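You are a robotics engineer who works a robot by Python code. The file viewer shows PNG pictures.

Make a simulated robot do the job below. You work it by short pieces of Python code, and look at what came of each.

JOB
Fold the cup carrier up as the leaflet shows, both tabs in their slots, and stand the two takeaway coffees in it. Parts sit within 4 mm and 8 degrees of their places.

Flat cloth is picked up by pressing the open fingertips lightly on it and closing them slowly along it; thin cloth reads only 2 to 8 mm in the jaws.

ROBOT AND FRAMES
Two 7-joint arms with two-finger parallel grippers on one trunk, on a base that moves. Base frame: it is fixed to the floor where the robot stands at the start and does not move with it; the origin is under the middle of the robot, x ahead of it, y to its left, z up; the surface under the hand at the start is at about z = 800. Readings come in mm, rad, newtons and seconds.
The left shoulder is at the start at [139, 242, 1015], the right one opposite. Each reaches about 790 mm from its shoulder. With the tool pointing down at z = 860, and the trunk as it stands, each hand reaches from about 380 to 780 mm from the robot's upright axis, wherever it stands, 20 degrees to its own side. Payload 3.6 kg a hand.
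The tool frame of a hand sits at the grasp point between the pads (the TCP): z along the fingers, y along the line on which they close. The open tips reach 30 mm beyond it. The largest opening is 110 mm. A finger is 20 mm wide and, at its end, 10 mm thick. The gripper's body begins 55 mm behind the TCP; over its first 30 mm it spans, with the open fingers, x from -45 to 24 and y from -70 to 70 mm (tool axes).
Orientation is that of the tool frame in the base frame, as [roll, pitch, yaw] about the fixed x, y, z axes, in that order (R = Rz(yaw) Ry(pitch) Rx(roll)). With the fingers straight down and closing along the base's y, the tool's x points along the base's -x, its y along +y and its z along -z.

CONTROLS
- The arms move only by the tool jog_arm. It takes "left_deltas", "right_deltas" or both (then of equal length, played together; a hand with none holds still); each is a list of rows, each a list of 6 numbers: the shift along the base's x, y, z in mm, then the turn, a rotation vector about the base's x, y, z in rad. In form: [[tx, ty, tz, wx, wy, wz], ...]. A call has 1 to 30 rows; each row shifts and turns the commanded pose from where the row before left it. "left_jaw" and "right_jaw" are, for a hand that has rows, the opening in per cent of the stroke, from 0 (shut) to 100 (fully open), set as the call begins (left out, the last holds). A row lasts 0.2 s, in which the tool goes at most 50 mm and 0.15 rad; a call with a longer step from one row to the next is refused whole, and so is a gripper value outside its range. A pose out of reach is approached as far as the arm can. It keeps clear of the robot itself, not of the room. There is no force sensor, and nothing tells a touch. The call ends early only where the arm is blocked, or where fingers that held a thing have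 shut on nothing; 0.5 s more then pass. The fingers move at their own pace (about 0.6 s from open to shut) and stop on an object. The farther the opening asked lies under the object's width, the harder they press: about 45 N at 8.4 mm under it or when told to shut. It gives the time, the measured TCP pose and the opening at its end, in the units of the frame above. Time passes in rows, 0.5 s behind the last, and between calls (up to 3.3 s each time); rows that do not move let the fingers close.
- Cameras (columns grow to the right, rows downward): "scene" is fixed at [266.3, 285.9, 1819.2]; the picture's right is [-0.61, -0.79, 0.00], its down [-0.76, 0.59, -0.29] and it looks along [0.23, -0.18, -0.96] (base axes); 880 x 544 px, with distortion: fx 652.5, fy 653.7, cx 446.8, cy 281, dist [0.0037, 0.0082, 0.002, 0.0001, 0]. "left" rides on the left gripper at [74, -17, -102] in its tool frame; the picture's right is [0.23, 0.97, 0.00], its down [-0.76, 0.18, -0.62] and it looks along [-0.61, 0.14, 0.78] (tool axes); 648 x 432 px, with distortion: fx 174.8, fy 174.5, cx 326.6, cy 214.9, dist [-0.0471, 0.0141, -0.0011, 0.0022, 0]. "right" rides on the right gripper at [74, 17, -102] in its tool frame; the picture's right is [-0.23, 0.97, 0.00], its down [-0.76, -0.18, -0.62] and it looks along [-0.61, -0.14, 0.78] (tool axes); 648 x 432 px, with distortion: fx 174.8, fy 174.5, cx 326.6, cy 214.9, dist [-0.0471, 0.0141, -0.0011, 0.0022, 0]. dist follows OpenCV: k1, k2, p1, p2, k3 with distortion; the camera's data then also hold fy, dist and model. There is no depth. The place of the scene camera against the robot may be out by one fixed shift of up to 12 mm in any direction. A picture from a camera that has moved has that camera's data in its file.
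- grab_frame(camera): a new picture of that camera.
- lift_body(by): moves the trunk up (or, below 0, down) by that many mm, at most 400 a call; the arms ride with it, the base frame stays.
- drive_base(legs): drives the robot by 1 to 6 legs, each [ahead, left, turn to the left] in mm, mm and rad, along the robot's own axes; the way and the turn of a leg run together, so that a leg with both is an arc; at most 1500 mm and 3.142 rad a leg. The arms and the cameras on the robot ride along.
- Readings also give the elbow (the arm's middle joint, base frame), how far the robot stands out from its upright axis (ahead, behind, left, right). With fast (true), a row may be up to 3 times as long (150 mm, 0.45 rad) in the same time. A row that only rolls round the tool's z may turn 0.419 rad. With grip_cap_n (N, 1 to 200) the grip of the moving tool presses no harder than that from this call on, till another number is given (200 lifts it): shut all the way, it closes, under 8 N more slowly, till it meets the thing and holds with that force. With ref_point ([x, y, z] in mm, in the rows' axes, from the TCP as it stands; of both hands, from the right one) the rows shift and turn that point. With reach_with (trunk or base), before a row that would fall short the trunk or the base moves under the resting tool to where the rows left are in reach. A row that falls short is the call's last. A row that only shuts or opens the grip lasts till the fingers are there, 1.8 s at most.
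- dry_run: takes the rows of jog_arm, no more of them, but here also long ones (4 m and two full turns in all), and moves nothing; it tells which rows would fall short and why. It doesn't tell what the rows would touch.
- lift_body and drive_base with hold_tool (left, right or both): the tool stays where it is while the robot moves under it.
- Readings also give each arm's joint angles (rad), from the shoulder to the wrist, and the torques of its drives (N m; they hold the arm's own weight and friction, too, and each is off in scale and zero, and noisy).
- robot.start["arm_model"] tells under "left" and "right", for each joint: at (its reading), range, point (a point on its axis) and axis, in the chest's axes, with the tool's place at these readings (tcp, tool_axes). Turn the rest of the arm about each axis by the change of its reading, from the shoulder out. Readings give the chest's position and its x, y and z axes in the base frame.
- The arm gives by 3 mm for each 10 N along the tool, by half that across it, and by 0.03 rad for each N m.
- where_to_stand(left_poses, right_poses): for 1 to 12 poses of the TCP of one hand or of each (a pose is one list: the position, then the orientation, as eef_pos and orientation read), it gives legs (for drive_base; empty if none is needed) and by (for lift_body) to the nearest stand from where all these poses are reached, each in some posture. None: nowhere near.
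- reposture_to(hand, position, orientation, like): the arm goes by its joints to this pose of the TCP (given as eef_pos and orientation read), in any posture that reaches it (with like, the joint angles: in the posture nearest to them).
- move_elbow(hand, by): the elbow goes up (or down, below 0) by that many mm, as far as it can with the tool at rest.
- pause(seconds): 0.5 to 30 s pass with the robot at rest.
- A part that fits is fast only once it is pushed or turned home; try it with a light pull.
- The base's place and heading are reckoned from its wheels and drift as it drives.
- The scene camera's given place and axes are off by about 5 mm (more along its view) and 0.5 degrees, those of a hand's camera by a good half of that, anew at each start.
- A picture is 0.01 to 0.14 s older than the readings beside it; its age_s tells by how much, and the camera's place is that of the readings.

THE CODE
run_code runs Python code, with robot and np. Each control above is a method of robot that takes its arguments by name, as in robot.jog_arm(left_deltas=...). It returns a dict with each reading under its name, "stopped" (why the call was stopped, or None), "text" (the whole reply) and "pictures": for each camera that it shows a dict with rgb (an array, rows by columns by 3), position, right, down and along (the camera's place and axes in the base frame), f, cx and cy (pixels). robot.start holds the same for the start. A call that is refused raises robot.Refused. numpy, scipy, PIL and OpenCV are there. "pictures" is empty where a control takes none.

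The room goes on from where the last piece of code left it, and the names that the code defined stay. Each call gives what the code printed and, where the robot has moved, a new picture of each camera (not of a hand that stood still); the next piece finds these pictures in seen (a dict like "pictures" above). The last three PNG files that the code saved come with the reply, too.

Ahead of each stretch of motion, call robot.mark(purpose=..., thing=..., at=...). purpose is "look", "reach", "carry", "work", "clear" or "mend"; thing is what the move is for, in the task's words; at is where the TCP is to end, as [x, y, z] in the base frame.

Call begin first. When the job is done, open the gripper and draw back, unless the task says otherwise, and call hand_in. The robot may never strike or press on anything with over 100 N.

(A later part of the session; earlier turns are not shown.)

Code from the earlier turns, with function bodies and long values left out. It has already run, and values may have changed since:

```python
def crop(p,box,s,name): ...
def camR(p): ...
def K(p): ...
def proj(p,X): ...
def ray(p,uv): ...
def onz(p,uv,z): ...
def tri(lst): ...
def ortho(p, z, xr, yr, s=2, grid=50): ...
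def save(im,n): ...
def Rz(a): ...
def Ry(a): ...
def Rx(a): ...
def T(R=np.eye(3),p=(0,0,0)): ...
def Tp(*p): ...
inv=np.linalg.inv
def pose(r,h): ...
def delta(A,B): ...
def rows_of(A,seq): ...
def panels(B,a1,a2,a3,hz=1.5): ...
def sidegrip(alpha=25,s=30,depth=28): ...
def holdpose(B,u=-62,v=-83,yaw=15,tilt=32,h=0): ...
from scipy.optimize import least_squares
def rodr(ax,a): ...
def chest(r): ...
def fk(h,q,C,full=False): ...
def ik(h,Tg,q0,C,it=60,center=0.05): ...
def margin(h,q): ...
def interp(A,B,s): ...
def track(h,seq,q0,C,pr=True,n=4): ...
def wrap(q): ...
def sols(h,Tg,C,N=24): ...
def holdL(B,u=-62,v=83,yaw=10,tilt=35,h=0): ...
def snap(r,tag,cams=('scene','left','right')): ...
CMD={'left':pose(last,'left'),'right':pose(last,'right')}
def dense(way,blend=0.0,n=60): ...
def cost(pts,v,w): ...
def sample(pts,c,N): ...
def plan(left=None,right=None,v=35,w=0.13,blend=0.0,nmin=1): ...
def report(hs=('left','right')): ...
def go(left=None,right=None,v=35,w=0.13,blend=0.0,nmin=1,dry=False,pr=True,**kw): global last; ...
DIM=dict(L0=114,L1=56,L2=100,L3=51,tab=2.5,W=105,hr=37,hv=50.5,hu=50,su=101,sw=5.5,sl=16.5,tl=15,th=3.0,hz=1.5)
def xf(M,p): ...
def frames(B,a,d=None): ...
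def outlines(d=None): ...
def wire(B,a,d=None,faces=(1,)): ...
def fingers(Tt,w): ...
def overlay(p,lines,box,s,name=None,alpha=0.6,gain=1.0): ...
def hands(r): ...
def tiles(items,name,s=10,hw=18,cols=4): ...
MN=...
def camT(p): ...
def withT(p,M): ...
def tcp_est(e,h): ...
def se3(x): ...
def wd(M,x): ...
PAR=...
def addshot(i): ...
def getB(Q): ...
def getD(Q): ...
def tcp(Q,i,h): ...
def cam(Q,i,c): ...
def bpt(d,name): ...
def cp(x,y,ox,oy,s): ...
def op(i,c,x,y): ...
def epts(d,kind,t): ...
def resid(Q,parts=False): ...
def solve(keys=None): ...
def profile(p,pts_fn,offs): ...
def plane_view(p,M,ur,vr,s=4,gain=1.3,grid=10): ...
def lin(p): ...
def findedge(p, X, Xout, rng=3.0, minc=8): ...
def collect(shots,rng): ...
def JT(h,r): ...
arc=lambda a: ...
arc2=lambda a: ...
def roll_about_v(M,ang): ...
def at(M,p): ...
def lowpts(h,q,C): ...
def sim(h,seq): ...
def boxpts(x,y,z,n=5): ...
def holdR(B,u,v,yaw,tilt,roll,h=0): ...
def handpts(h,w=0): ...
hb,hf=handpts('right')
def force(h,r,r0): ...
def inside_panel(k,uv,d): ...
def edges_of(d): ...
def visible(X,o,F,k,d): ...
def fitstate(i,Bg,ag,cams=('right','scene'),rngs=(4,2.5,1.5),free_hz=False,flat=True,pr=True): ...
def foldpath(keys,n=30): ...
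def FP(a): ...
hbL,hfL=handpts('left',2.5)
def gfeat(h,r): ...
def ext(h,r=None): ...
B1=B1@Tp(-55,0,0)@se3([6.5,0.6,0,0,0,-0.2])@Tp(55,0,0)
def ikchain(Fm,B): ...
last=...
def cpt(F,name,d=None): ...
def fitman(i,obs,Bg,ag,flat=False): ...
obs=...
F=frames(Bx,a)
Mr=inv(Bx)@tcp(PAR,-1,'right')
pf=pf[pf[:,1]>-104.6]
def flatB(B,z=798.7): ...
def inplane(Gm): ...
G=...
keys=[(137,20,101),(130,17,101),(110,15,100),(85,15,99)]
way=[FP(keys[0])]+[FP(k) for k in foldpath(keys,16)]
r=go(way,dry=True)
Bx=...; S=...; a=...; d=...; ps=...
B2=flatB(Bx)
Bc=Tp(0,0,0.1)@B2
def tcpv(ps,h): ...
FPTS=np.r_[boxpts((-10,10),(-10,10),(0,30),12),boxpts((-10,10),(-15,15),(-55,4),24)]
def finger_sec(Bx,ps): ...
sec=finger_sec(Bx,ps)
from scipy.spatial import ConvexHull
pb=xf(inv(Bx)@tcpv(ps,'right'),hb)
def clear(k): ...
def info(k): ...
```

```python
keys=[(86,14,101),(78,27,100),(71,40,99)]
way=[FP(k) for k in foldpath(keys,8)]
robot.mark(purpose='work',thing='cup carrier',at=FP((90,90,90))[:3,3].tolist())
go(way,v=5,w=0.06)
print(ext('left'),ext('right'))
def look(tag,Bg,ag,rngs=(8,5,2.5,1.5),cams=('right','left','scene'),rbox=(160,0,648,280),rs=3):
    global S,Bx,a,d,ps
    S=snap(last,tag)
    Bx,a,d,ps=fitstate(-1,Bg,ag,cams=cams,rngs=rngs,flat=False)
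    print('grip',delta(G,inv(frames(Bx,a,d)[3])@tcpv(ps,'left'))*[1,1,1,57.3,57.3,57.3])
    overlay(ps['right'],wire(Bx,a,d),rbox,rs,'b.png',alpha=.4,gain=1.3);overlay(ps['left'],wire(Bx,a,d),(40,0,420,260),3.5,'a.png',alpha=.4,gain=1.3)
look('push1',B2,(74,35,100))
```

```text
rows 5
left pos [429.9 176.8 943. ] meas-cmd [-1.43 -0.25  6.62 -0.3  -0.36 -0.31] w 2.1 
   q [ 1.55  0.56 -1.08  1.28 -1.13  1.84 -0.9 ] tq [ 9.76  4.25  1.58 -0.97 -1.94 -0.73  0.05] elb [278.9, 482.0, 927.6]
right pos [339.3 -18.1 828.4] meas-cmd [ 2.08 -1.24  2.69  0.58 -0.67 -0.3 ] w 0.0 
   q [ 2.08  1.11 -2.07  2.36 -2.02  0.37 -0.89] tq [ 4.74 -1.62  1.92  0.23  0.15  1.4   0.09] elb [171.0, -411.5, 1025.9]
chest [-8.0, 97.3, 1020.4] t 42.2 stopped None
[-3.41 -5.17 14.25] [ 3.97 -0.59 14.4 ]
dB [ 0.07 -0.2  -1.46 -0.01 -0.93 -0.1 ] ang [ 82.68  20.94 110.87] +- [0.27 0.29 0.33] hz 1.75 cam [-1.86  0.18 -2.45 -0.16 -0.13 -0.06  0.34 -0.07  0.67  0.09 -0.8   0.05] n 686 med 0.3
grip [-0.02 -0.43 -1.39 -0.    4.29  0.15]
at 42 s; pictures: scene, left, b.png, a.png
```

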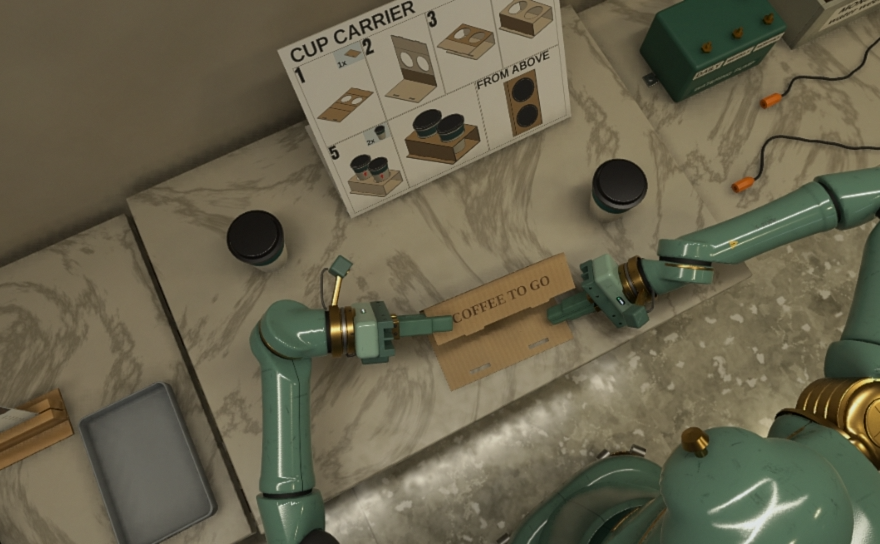

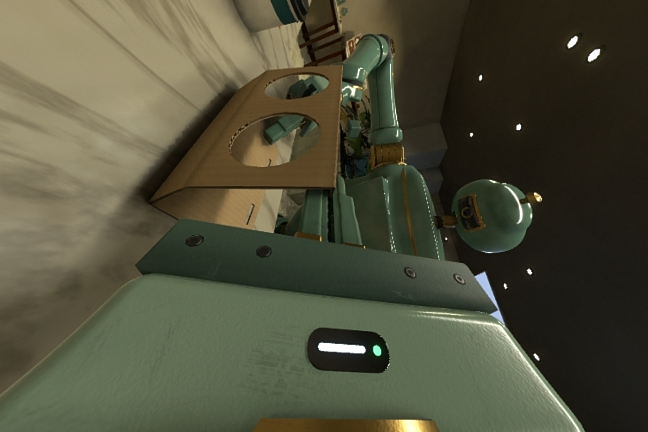

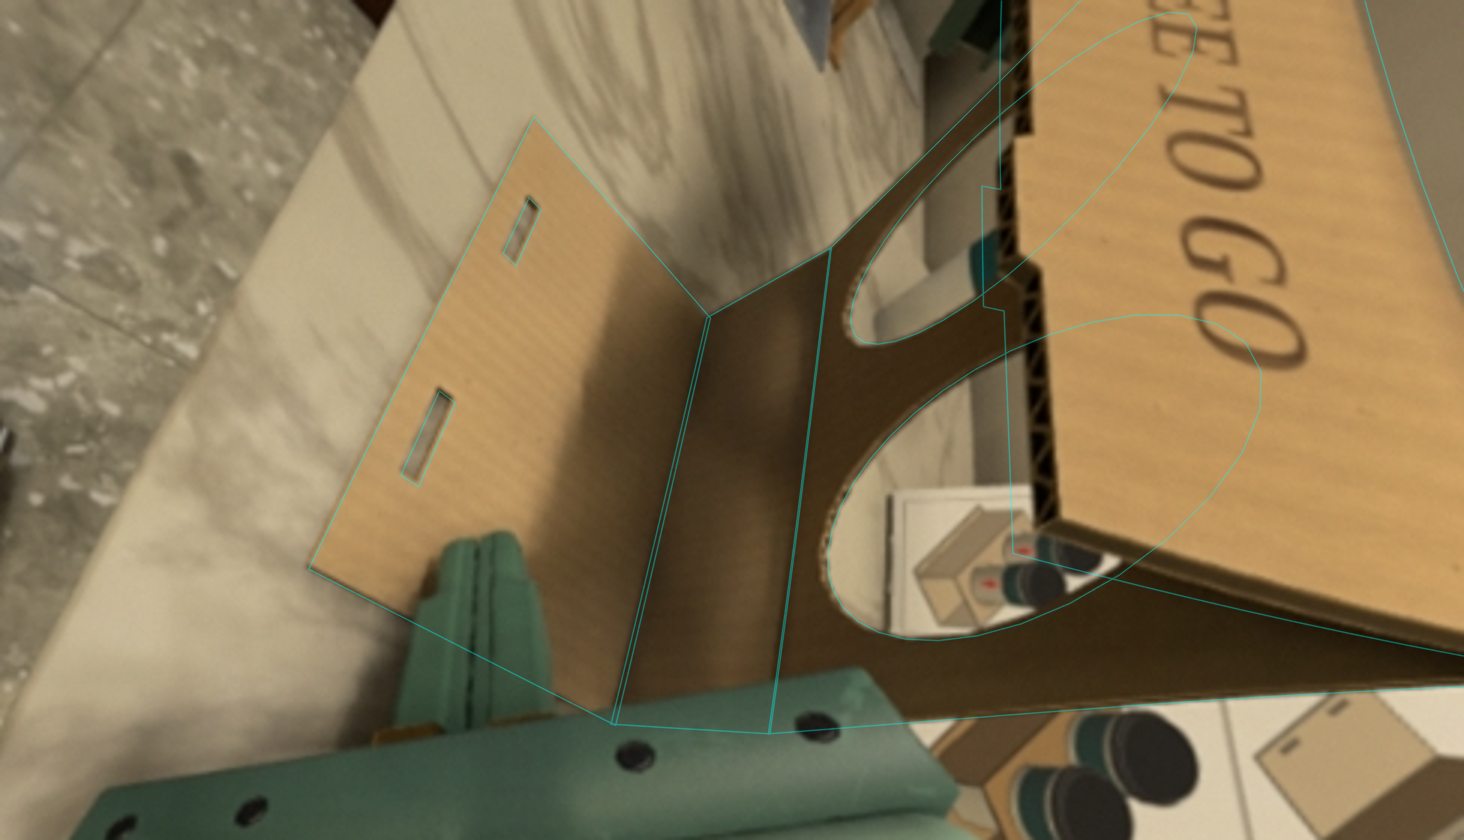

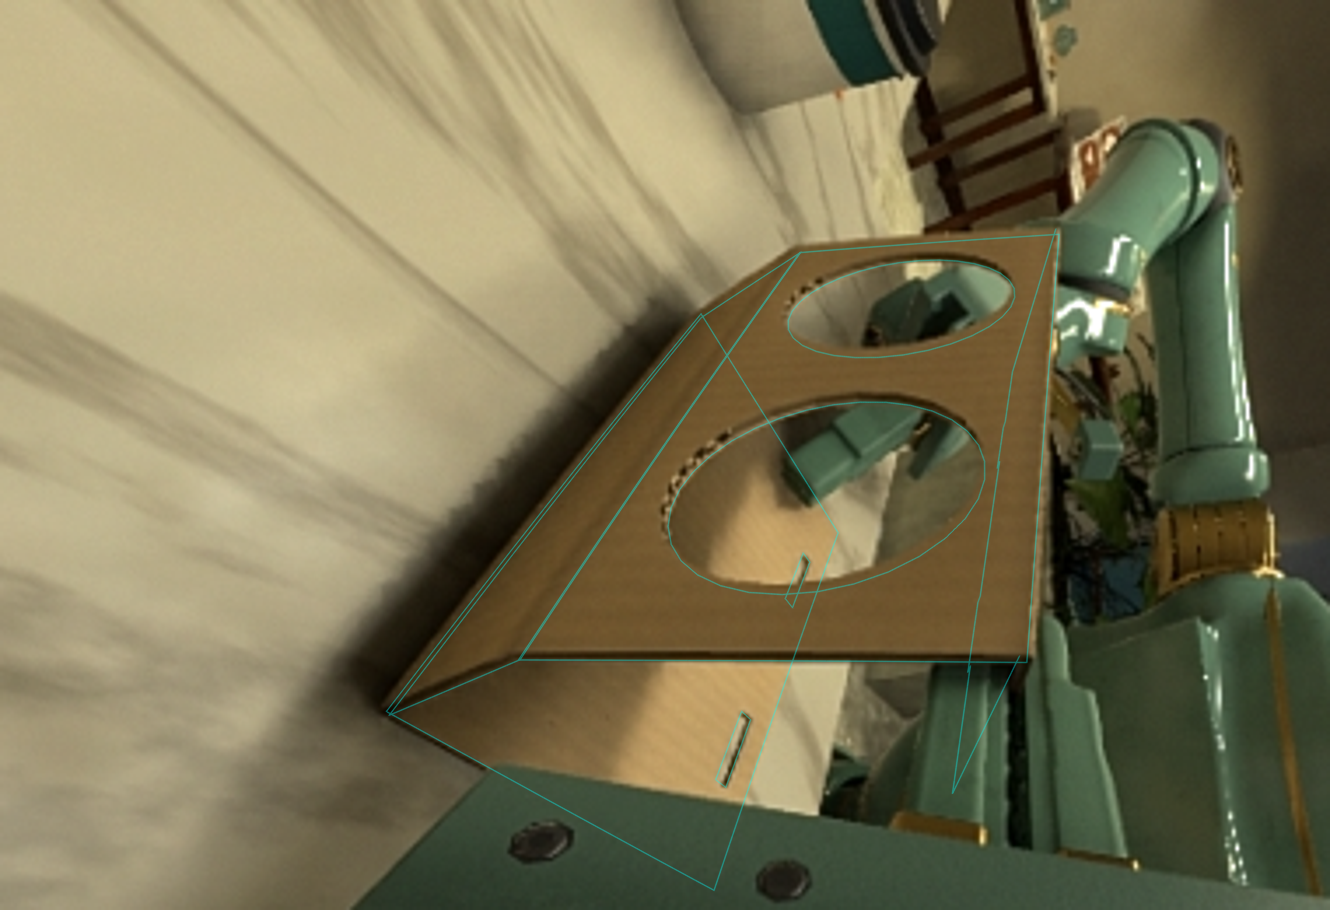

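```python
go([FP((66,51,95))],v=3,w=0.06)
print(ext('left'),ext('right'))
Fm=tcp_est(dict(r=last,pics={'left':robot.grab_frame(camera='left')['pictures']['left']}),'left')@inv(G);ag,rr=ikchain(Fm,Bc);print(ag,rr)
look('push2',B2,ag,rngs=(12,8,5,2.5,1.5))
```

```text
rows 5
left pos [426.2 178.6 934. ] meas-cmd [-0.53  0.37  4.17 -0.05 -0.37 -0.17] w 2.1 
   q [ 1.53  0.57 -1.08  1.32 -1.14  1.82 -0.92] tq [12.22  3.52  4.26 -0.04 -0.64 -0.57  0.03] elb [276.6, 487.4, 924.5]
right pos [339.2 -17.9 828.5] meas-cmd [ 1.98 -1.04  2.79  0.58 -0.74 -0.15] w 0.0 
   q [ 2.08  1.11 -2.07  2.37 -2.02  0.38 -0.89] tq [ 5.34 -1.48  1.86 -0.44  0.18  1.35  0.04] elb [171.0, -411.5, 1025.9]
chest [-7.2, 97.0, 1021.1] t 43.5 stopped None
[-3.91 -3.36  7.65] [ 2.69 -0.49 14.56]
[71.78 42.91 97.72] 144.8154339261247
dB [-0.16  0.34  0.78  0.05  0.15 -0.14] ang [70.15 44.58 97.55] +- [0.23 0.21 0.25] hz 1.75 cam [-1.61 -1.21  1.1   0.02  0.11 -0.08  1.34 -0.6   0.31  0.17  0.01  0.06] n 796 med 0.27
grip [ 0.02 -0.53 -0.01 -0.12 -0.21  0.05]
at 44 s; pictures: scene, left, b.png, a.png
```

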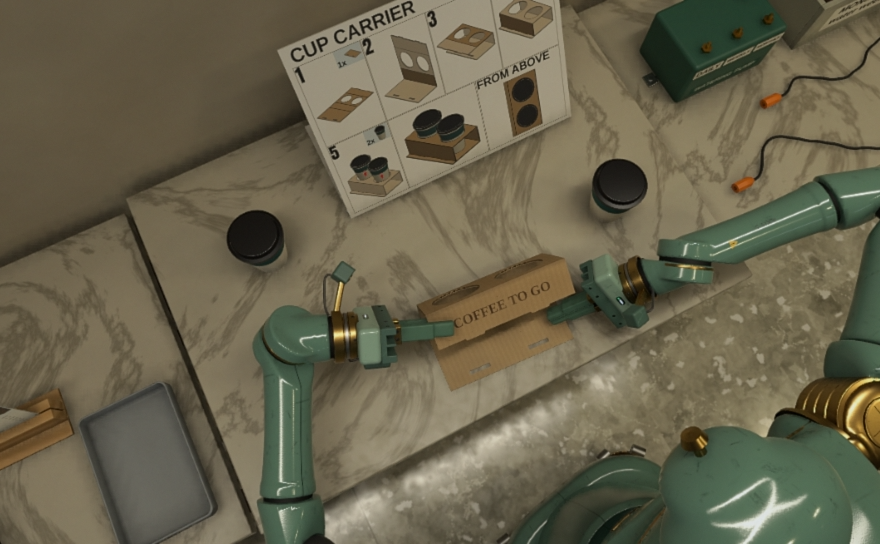

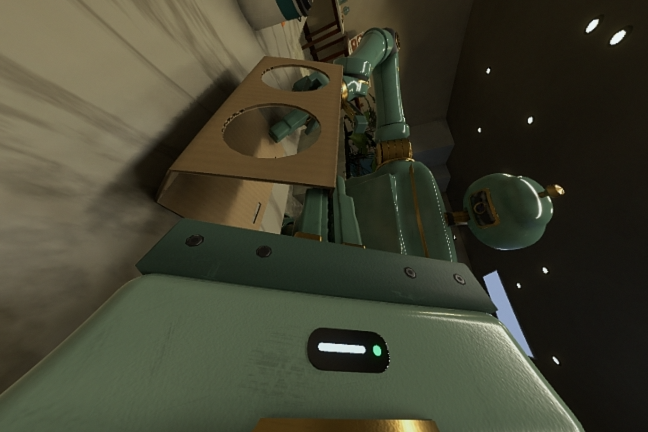

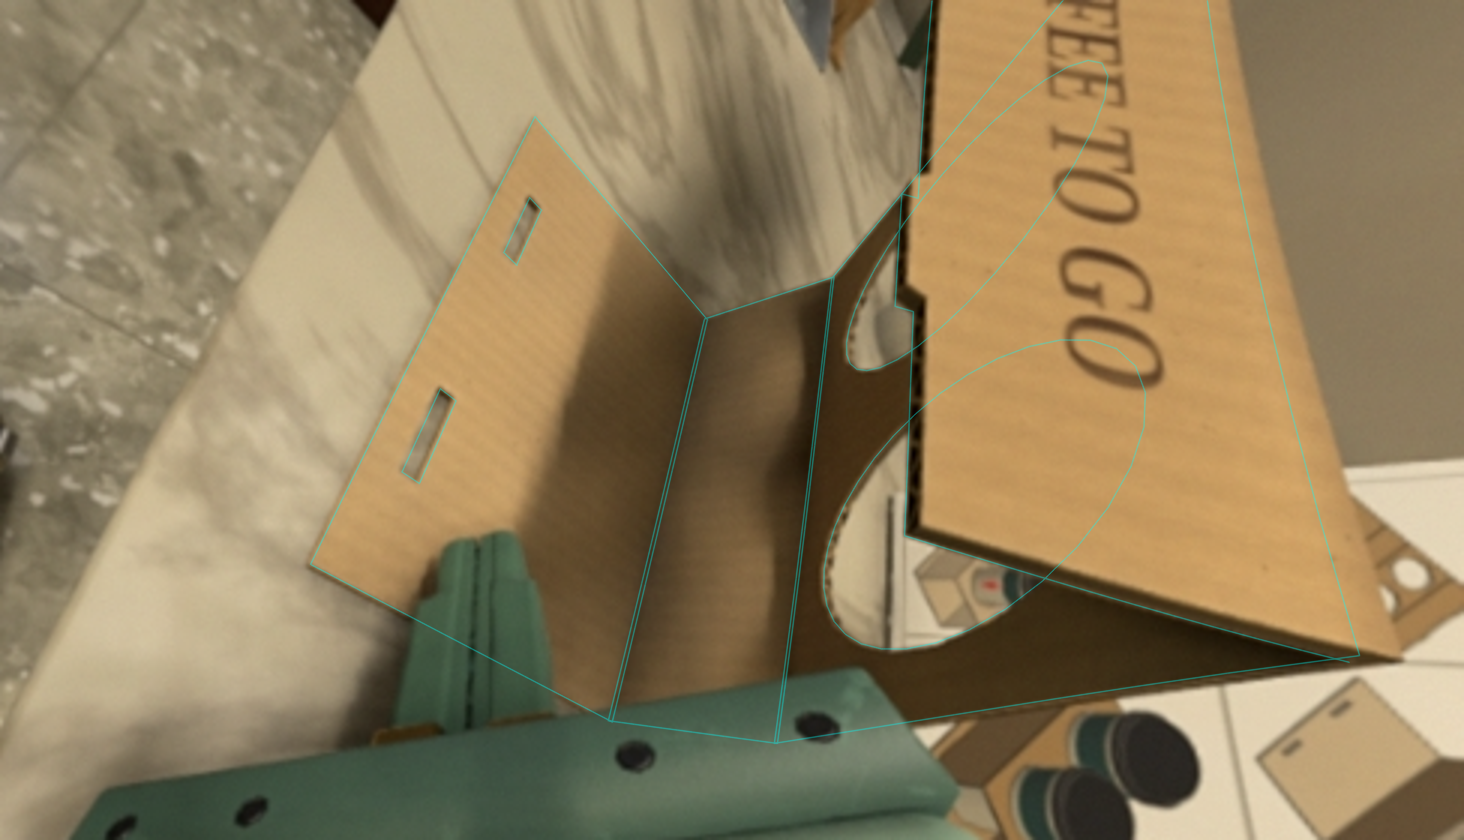

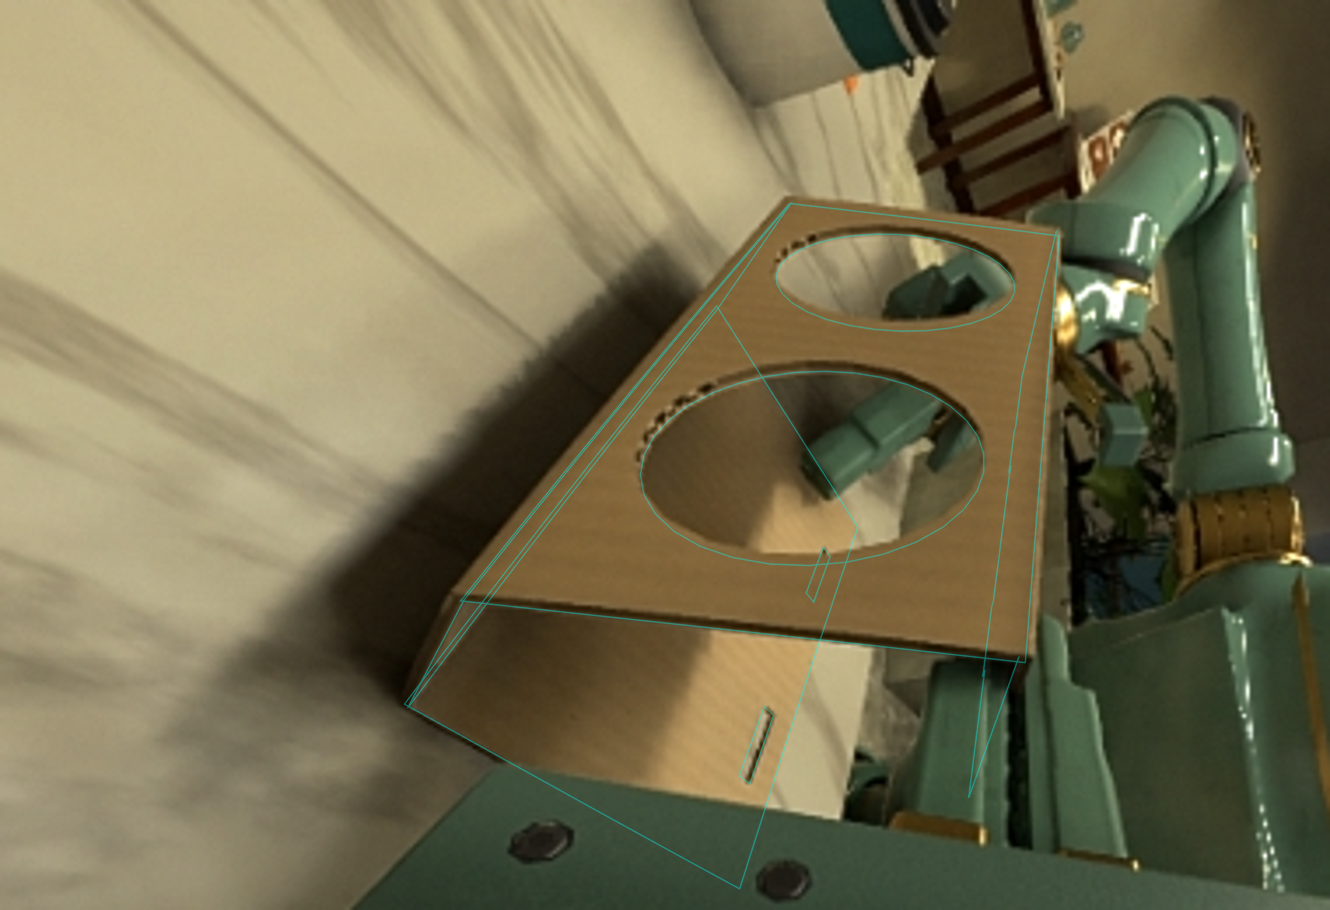

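```python
CMD['left']=Tp(-0.5,0.3,2.2)@CMD['left']
k0,_=ikchain(CMD['left']@inv(G),Bc);print(k0)
keysA=[tuple(k0),(57,75,89),(47,102,76)]
keysB=[keysA[-1],(62,92,77),(82,80,82),(99,71,88)]
for k in list(foldpath(keysA,6))+list(foldpath(keysB,6)): info(k.round())
way=[FP(k) for k in foldpath(keysA,16)]+[FP(k) for k in foldpath(keysB,16)]
r=go(way,dry=True)
if 'every row' in r['text'] and min(clear(k) for k in list(foldpath(keysA,16))+list(foldpath(keysB,16)))>8:
    go(way[:16],v=9,w=0.08);print(ext('left'),ext('right'))
    look('push3',B2,keysA[-1])
```

```text
[69.08 46.53 96.39]
[65. 57. 94.] psi 102 c3 [-29.63 136.06] tab [-74.61 103.38] finger gap 53.8 hand minz 875.0
[61. 66. 92.] psi 104 c3 [-33.39 129.39] tab [-76.59  94.4 ] finger gap 45.0 hand minz 869.0
[57. 76. 89.] psi 108 c3 [-38.09 120.71] tab [-79.41  83.51] finger gap 34.3 hand minz 861.0
[53. 85. 85.] psi 110 c3 [-41.05 112.31] tab [-81.72  74.39] finger gap 25.7 hand minz 853.0
[50. 93. 81.] psi 113 c3 [-44.34 103.81] tab [-84.33  65.18] finger gap 17.8 hand minz 845.0
[ 47. 102.  76.] psi 117 c3 [-48.02  93.25] tab [-87.33  53.94] finger gap 11.0 hand minz 835.0
[56. 96. 76.] psi 121 c3 [-57.33  94.07] tab [-94.53  52.75] finger gap 15.8 hand minz 837.0
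[65. 90. 77.] psi 126 c3 [-67.16  93.64] tab [-101.39   49.83] finger gap 19.9 hand minz 839.0
[74. 85. 79.] psi 131 c3 [-77.95  90.25] tab [-107.41   43.1 ] finger gap 22.7 hand minz 839.0
[82. 80. 82.] psi 135 c3 [-87.18  86.93] tab [-111.55   36.95] finger gap 23.9 hand minz 839.0
[91. 75. 85.] psi 140 c3 [-97.7   80.76] tab [-115.8    28.19] finger gap 23.1 hand minz 833.0
[99. 71. 88.] psi 146 c3 [-106.77   73.29] tab [-118.33   18.9 ] finger gap 16.2 hand minz 826.0
9 every row is in reach
rows 8
left pos [405.  183.4 879.4] meas-cmd [ 0.05 -0.46  0.31 -0.11 -0.39 -0.28] w 2.1 
   q [ 1.42  0.65 -1.09  1.45 -1.17  1.69 -1.13] tq [13.71  1.86  6.14  1.43  0.33 -0.59 -0.04] elb [253.0, 511.5, 900.3]
right pos [339.9 -17.  828.7] meas-cmd [ 2.68 -0.14  2.99  0.47 -0.64 -0.24] w 0.0 
   q [ 2.08  1.11 -2.07  2.36 -2.02  0.37 -0.89] tq [ 6.23 -1.35  2.13 -0.51  0.14  1.25  0.04] elb [172.4, -414.2, 1029.4]
chest [-7.1, 98.4, 1023.0] t 45.4 stopped None
[-3.42  1.51  2.94] [ 2.64  0.21 13.26]
dB [-0.11  0.23  0.34  0.11  0.41 -0.3 ] ang [ 45.74 103.08  76.16] +- [0.31 0.24 0.3 ] hz 1.75 cam [-1.44 -2.02  2.76 -0.02  0.62 -0.01  2.14 -0.74 -0.04  0.18  0.02  0.06] n 784 med 0.2
grip [ 0.24 -0.59  0.23 -0.11 -0.77 -0.06]
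at 45 s; pictures: scene, left, b.png, a.png
```

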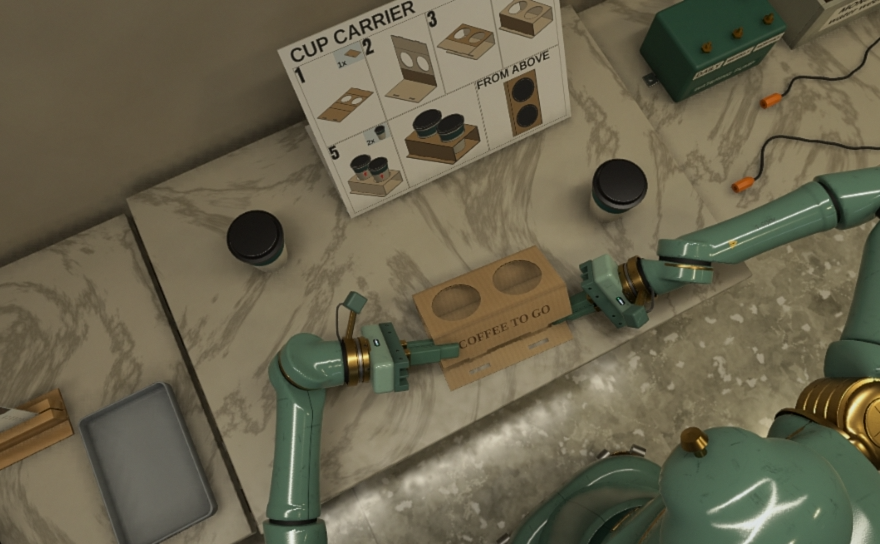

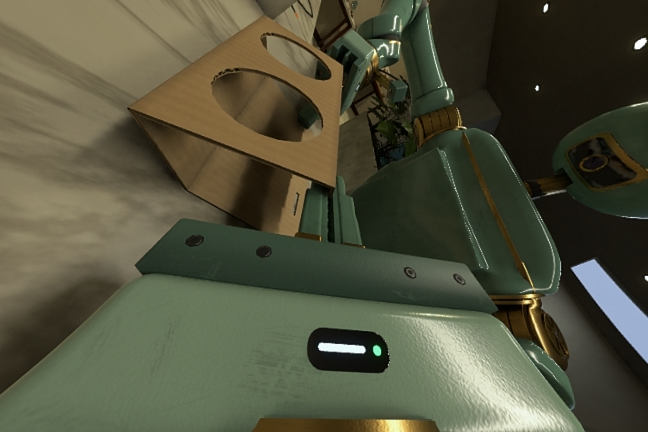

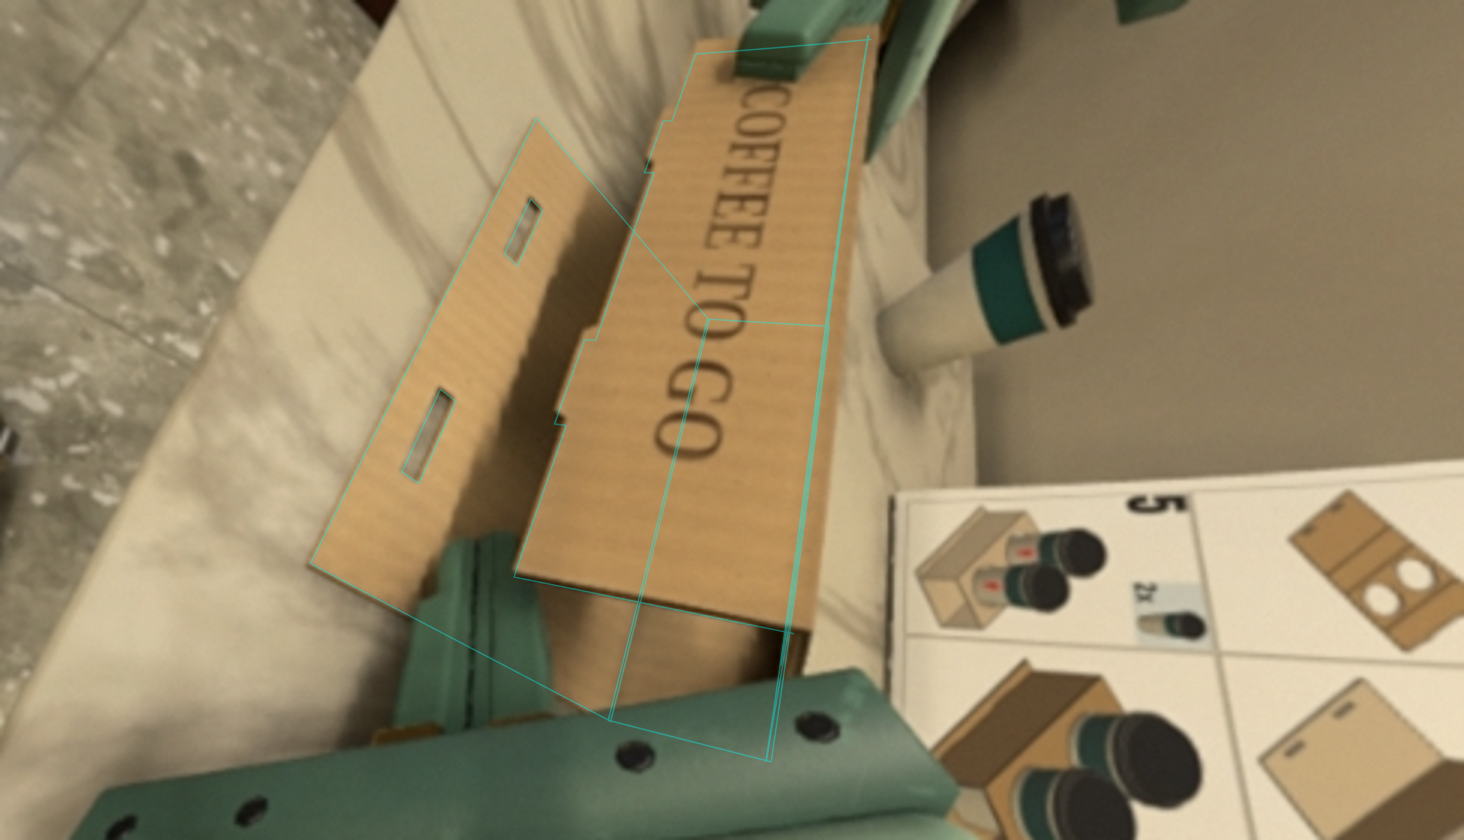

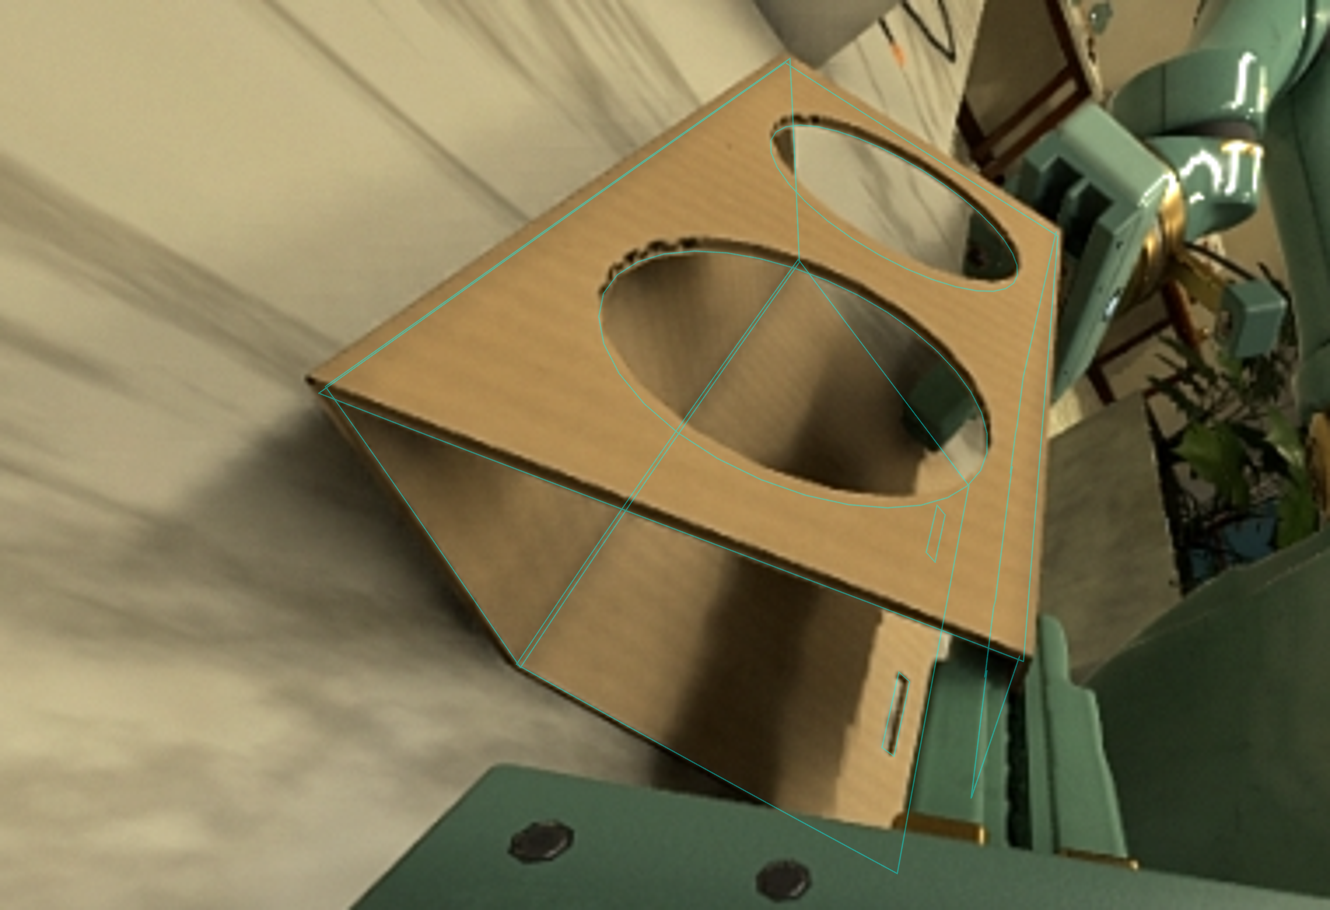

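```python
keysB=[(47,102,76),(62,94,76),(82,85,83),(100,75,97)];keysC=[(100,75,97),(90,86,93.5)]
for k in list(foldpath(keysB,6))+list(foldpath(keysC,2)): info(k.round())
way=[FP(k) for k in foldpath(keysB,16)]+[FP(k) for k in foldpath(keysC,4)]
r=go(way,dry=True)
if 'every row' in r['text']:
    go(way,v=8,w=0.08);print(ext('left'),ext('right'))
    look('above',B2,keysC[-1],rngs=(4,2.5,1.5),rbox=(230,0,450,240),rs=5)
    crop(S['right'],(240,20,380,210),7,'c.png')
    print('tab',xf(frames(np.eye(4),a)[3],(55.6,0,0)))
```

```text
[58. 96. 76.] psi 123 c3 [-60.52  92.01] tab [-96.26  49.42] finger gap 15.3 hand minz 836.0
[68. 91. 77.] psi 129 c3 [-72.51  88.38] tab [-103.6    42.29] finger gap 18.4 hand minz 836.0
[78. 87. 81.] psi 136 c3 [-84.89  81.25] tab [-107.5    30.46] finger gap 17.2 hand minz 834.0
[86. 83. 85.] psi 141 c3 [-94.04  75.54] tab [-109.36   22.09] finger gap 16.1 hand minz 828.0
[93. 79. 91.] psi 145 c3 [-101.6    70.45] tab [-108.38   15.26] finger gap 14.8 hand minz 825.0
[100.  75.  97.] psi 149 c3 [-108.85   64.51] tab [-106.91    8.94] finger gap 10.4 hand minz 820.0
[95. 80. 95.] psi 148 c3 [-104.11   65.13] tab [-104.11    9.53] finger gap 11.4 hand minz 821.0
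[90. 86. 94.] psi 147 c3 [-99.46  63.6 ] tab [-99.46   8.  ] finger gap 6.9 hand minz 820.0
9 every row is in reach
rows 14
left pos [368.7 194.  842.4] meas-cmd [ 1.17  0.47 -1.68 -0.11 -0.08 -0.62] w 2.1 
   q [ 1.18  0.83 -0.95  1.8  -1.26  1.33 -1.61] tq [12.47  3.62  6.93  1.3   0.39 -0.66  0.09] elb [195.2, 549.9, 874.7]
right pos [340.  -16.6 828.7] meas-cmd [ 2.78  0.26  2.99  0.55 -0.63 -0.16] w 0.0 
   q [ 2.08  1.11 -2.07  2.36 -2.02  0.37 -0.89] tq [ 5.93 -0.87  1.58 -0.98  0.16  1.42 -0.02] elb [172.4, -414.2, 1029.4]
chest [-7.0, 98.3, 1023.0] t 48.4 stopped None
[-3.82  0.27  1.39] [ 2.46  1.43 14.13]
dB [ 0.83  0.11 -1.01 -0.02  0.38 -0.76] ang [90.85 86.02 92.7 ] +- [0.25 0.15 0.15] hz 1.75 cam [-1.19 -2.1  -1.17 -0.   -0.   -0.    0.9  -0.05 -0.98  0.03 -0.06  0.1 ] n 865 med 0.22
grip [-0.1  -0.27  0.01 -0.25 -0.45 -0.01]
tab [[-100.78    0.      6.49]]
at 48 s; pictures: scene, left, b.png, a.png, c.png
```

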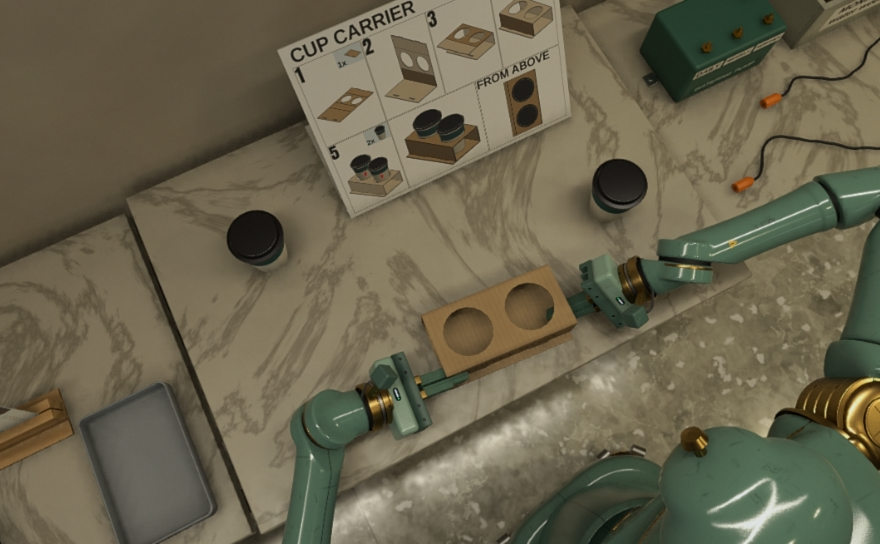

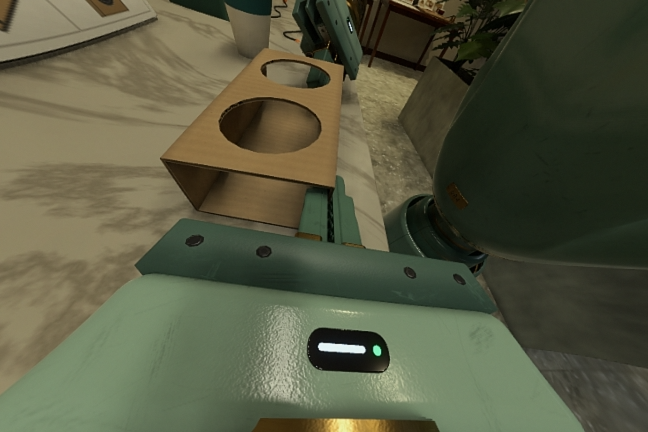

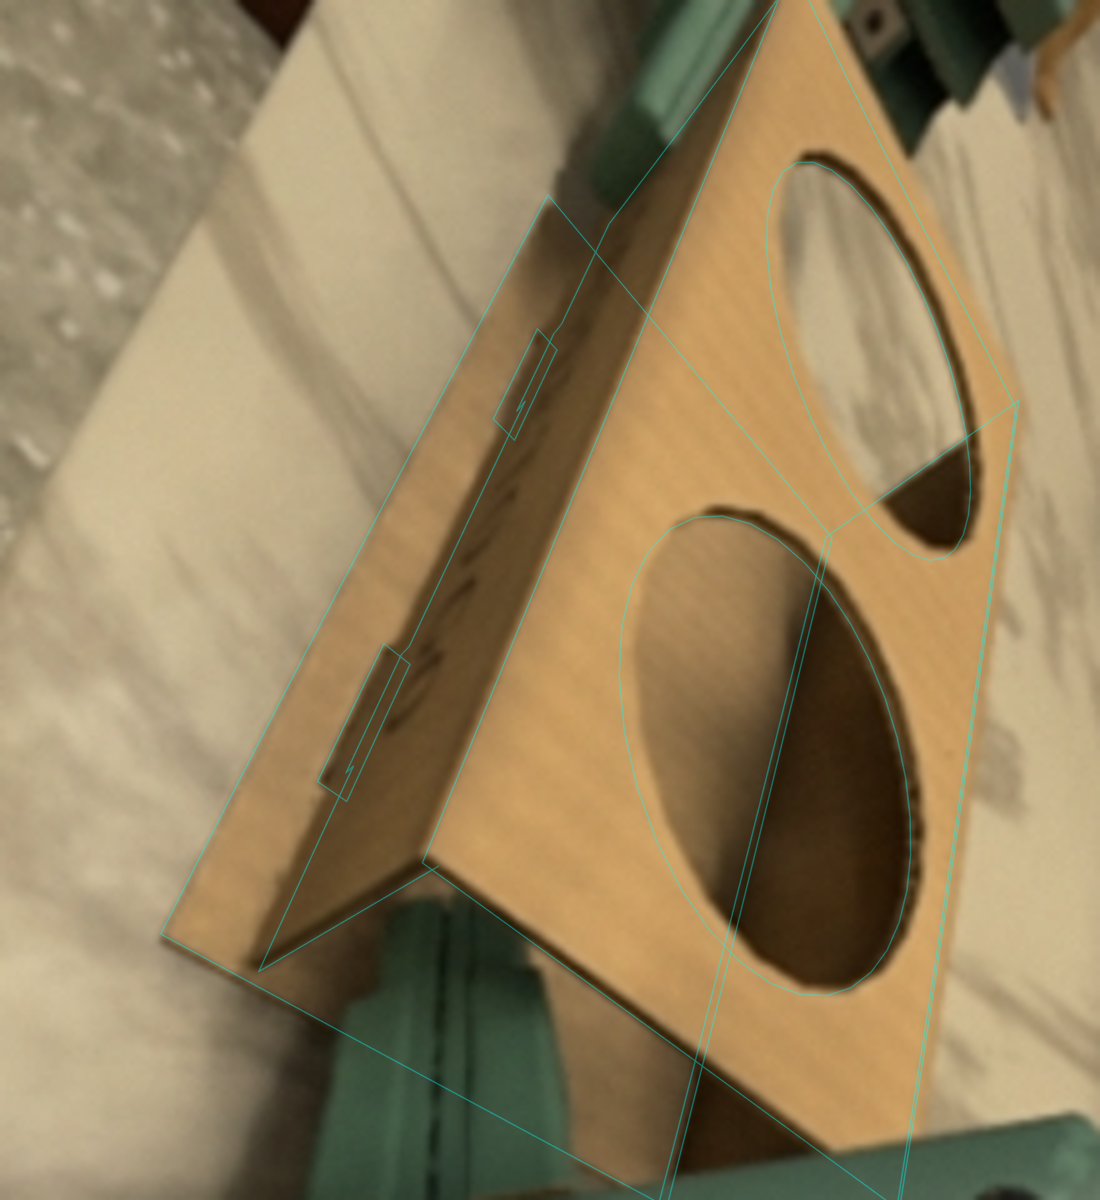

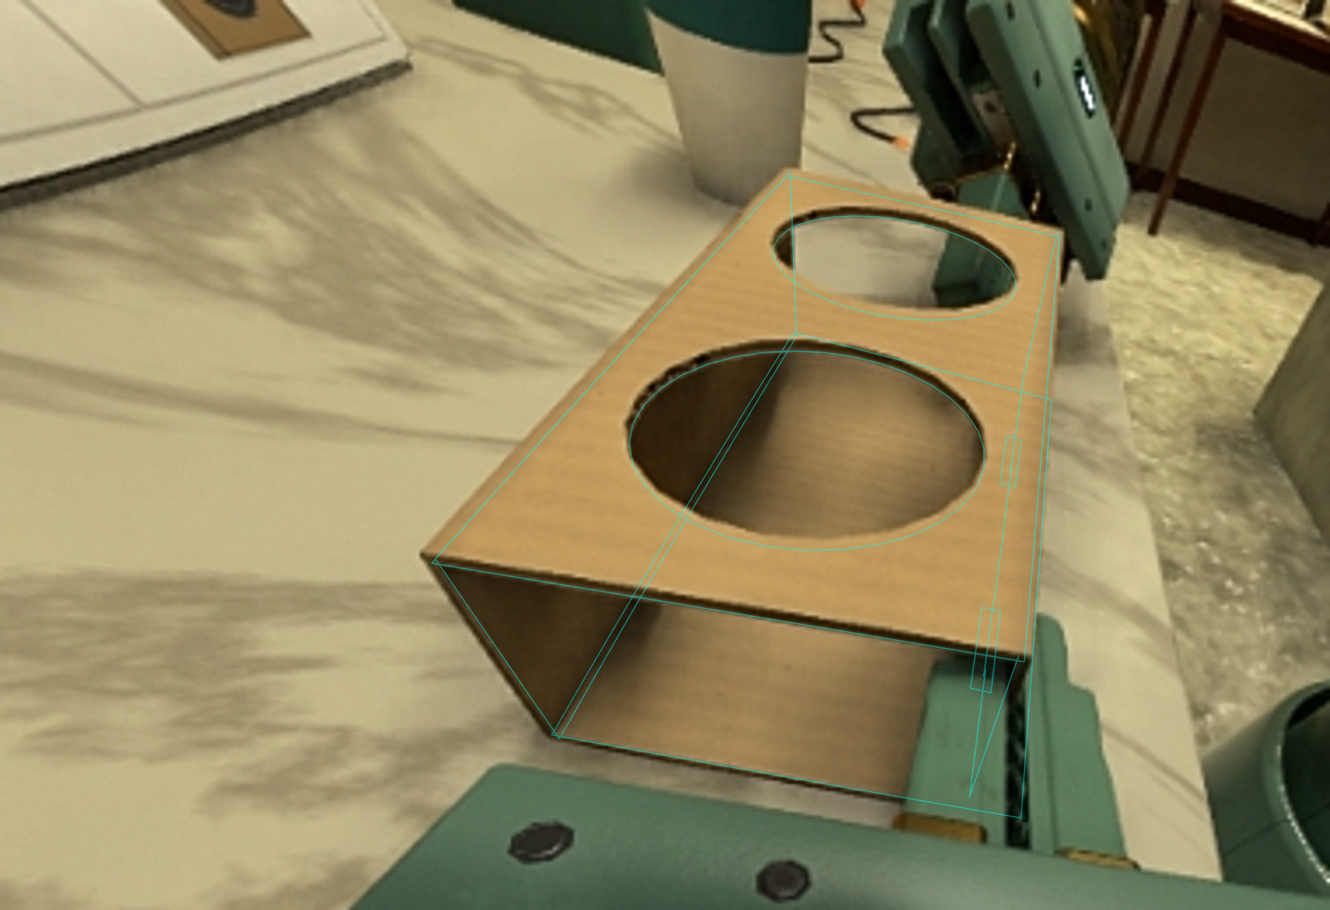

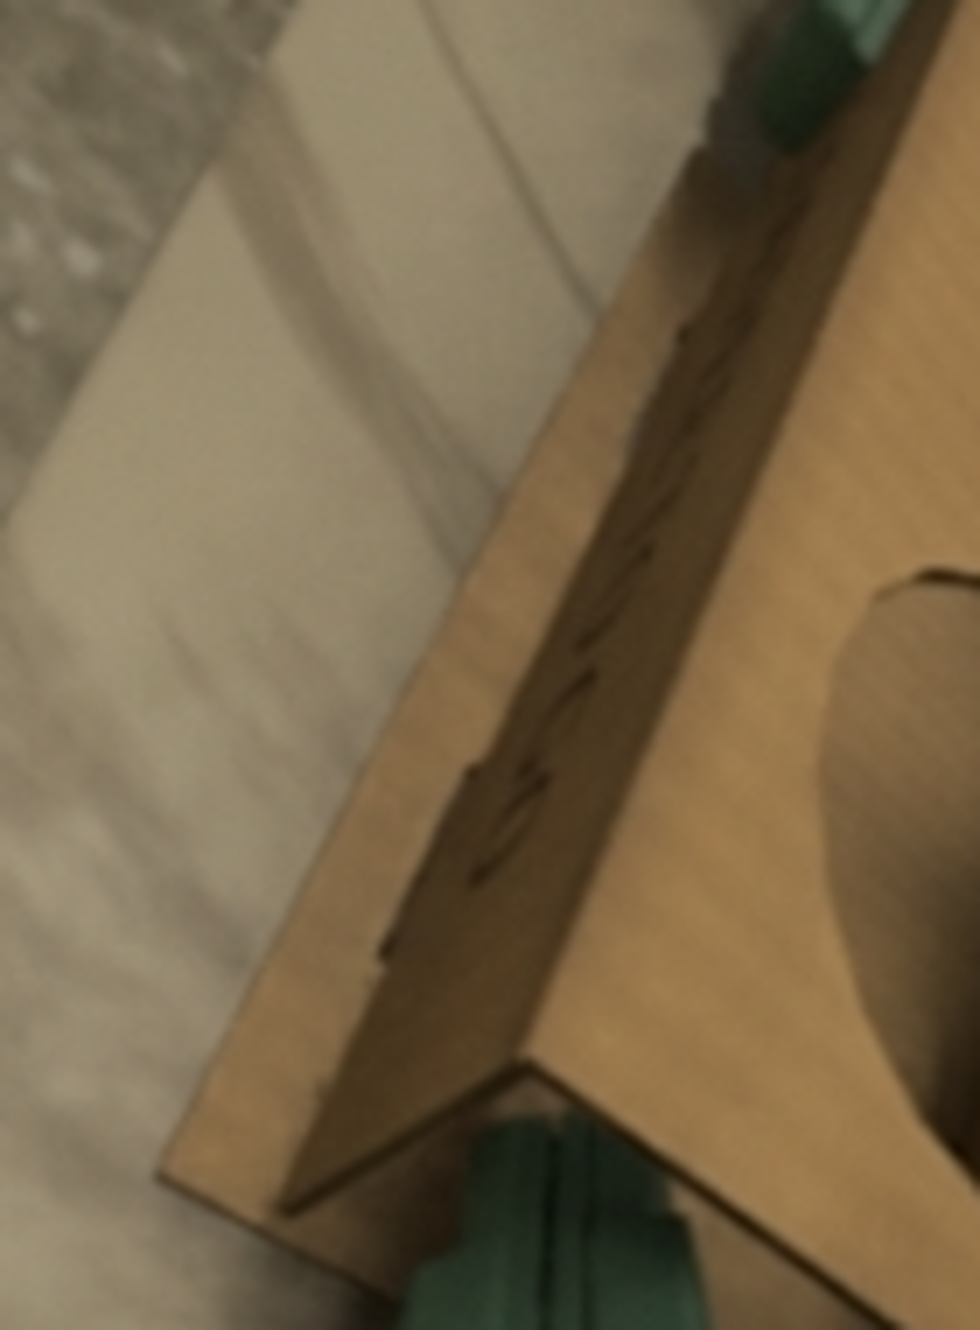

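```python
B3=flatB(Bx);U=B3[:3,0];V=B3[:3,1]
r0=last
go([Tp(*(U*1.1+[0,0,-2]))@CMD['left'],Tp(*(U*1.1+[0,0,-8]))@CMD['left']],v=2.2)
print(ext('left'),ext('right'),force('left',last,r0))
look('in',B3,(90,90,90),rngs=(3,1.5),rbox=(230,0,450,240),rs=5)
crop(S['right'],(240,20,380,210),7,'c.png')
print('tab',xf(frames(np.eye(4),a)[3],(55.6,0,0)))
```

```text
rows 6
left pos [368.6 194.  837. ] meas-cmd [ 0.01  0.76  0.92 -0.24 -0.58 -0.52] w 2.1 
   q [ 1.17  0.83 -0.95  1.79 -1.26  1.33 -1.63] tq [10.81  4.    5.3   0.11 -0.28 -0.74  0.2 ] elb [196.6, 552.4, 876.4]
right pos [339.9 -16.6 828.7] meas-cmd [ 2.68  0.26  2.99  0.73 -0.73 -0.21] w 0.0 
   q [ 2.07  1.11 -2.07  2.36 -2.02  0.37 -0.89] tq [ 5.57 -1.25  1.69 -0.72  0.19  1.45 -0.02] elb [172.4, -414.2, 1029.4]
chest [-7.4, 98.3, 1023.1] t 49.7 stopped None
[-4.22  0.41  6.  ] [ 2.53  0.3  14.64] [-0.83  0.62  5.08]
dB [ 0.08  0.11 -0.54 -0.02  0.43 -0.09] ang [90.46 90.07 90.03] +- [0.25 0.15 0.15] hz 1.75 cam [-1.09 -1.92 -0.79 -0.05 -0.    0.03  1.14 -0.68 -0.59  0.01 -0.04  0.12] n 869 med 0.21
grip [-0.04 -0.27 -0.   -0.36  0.   -0.02]
tab [[-99.59   0.     0.12]]
at 50 s; pictures: scene, left, b.png, a.png, c.png
```

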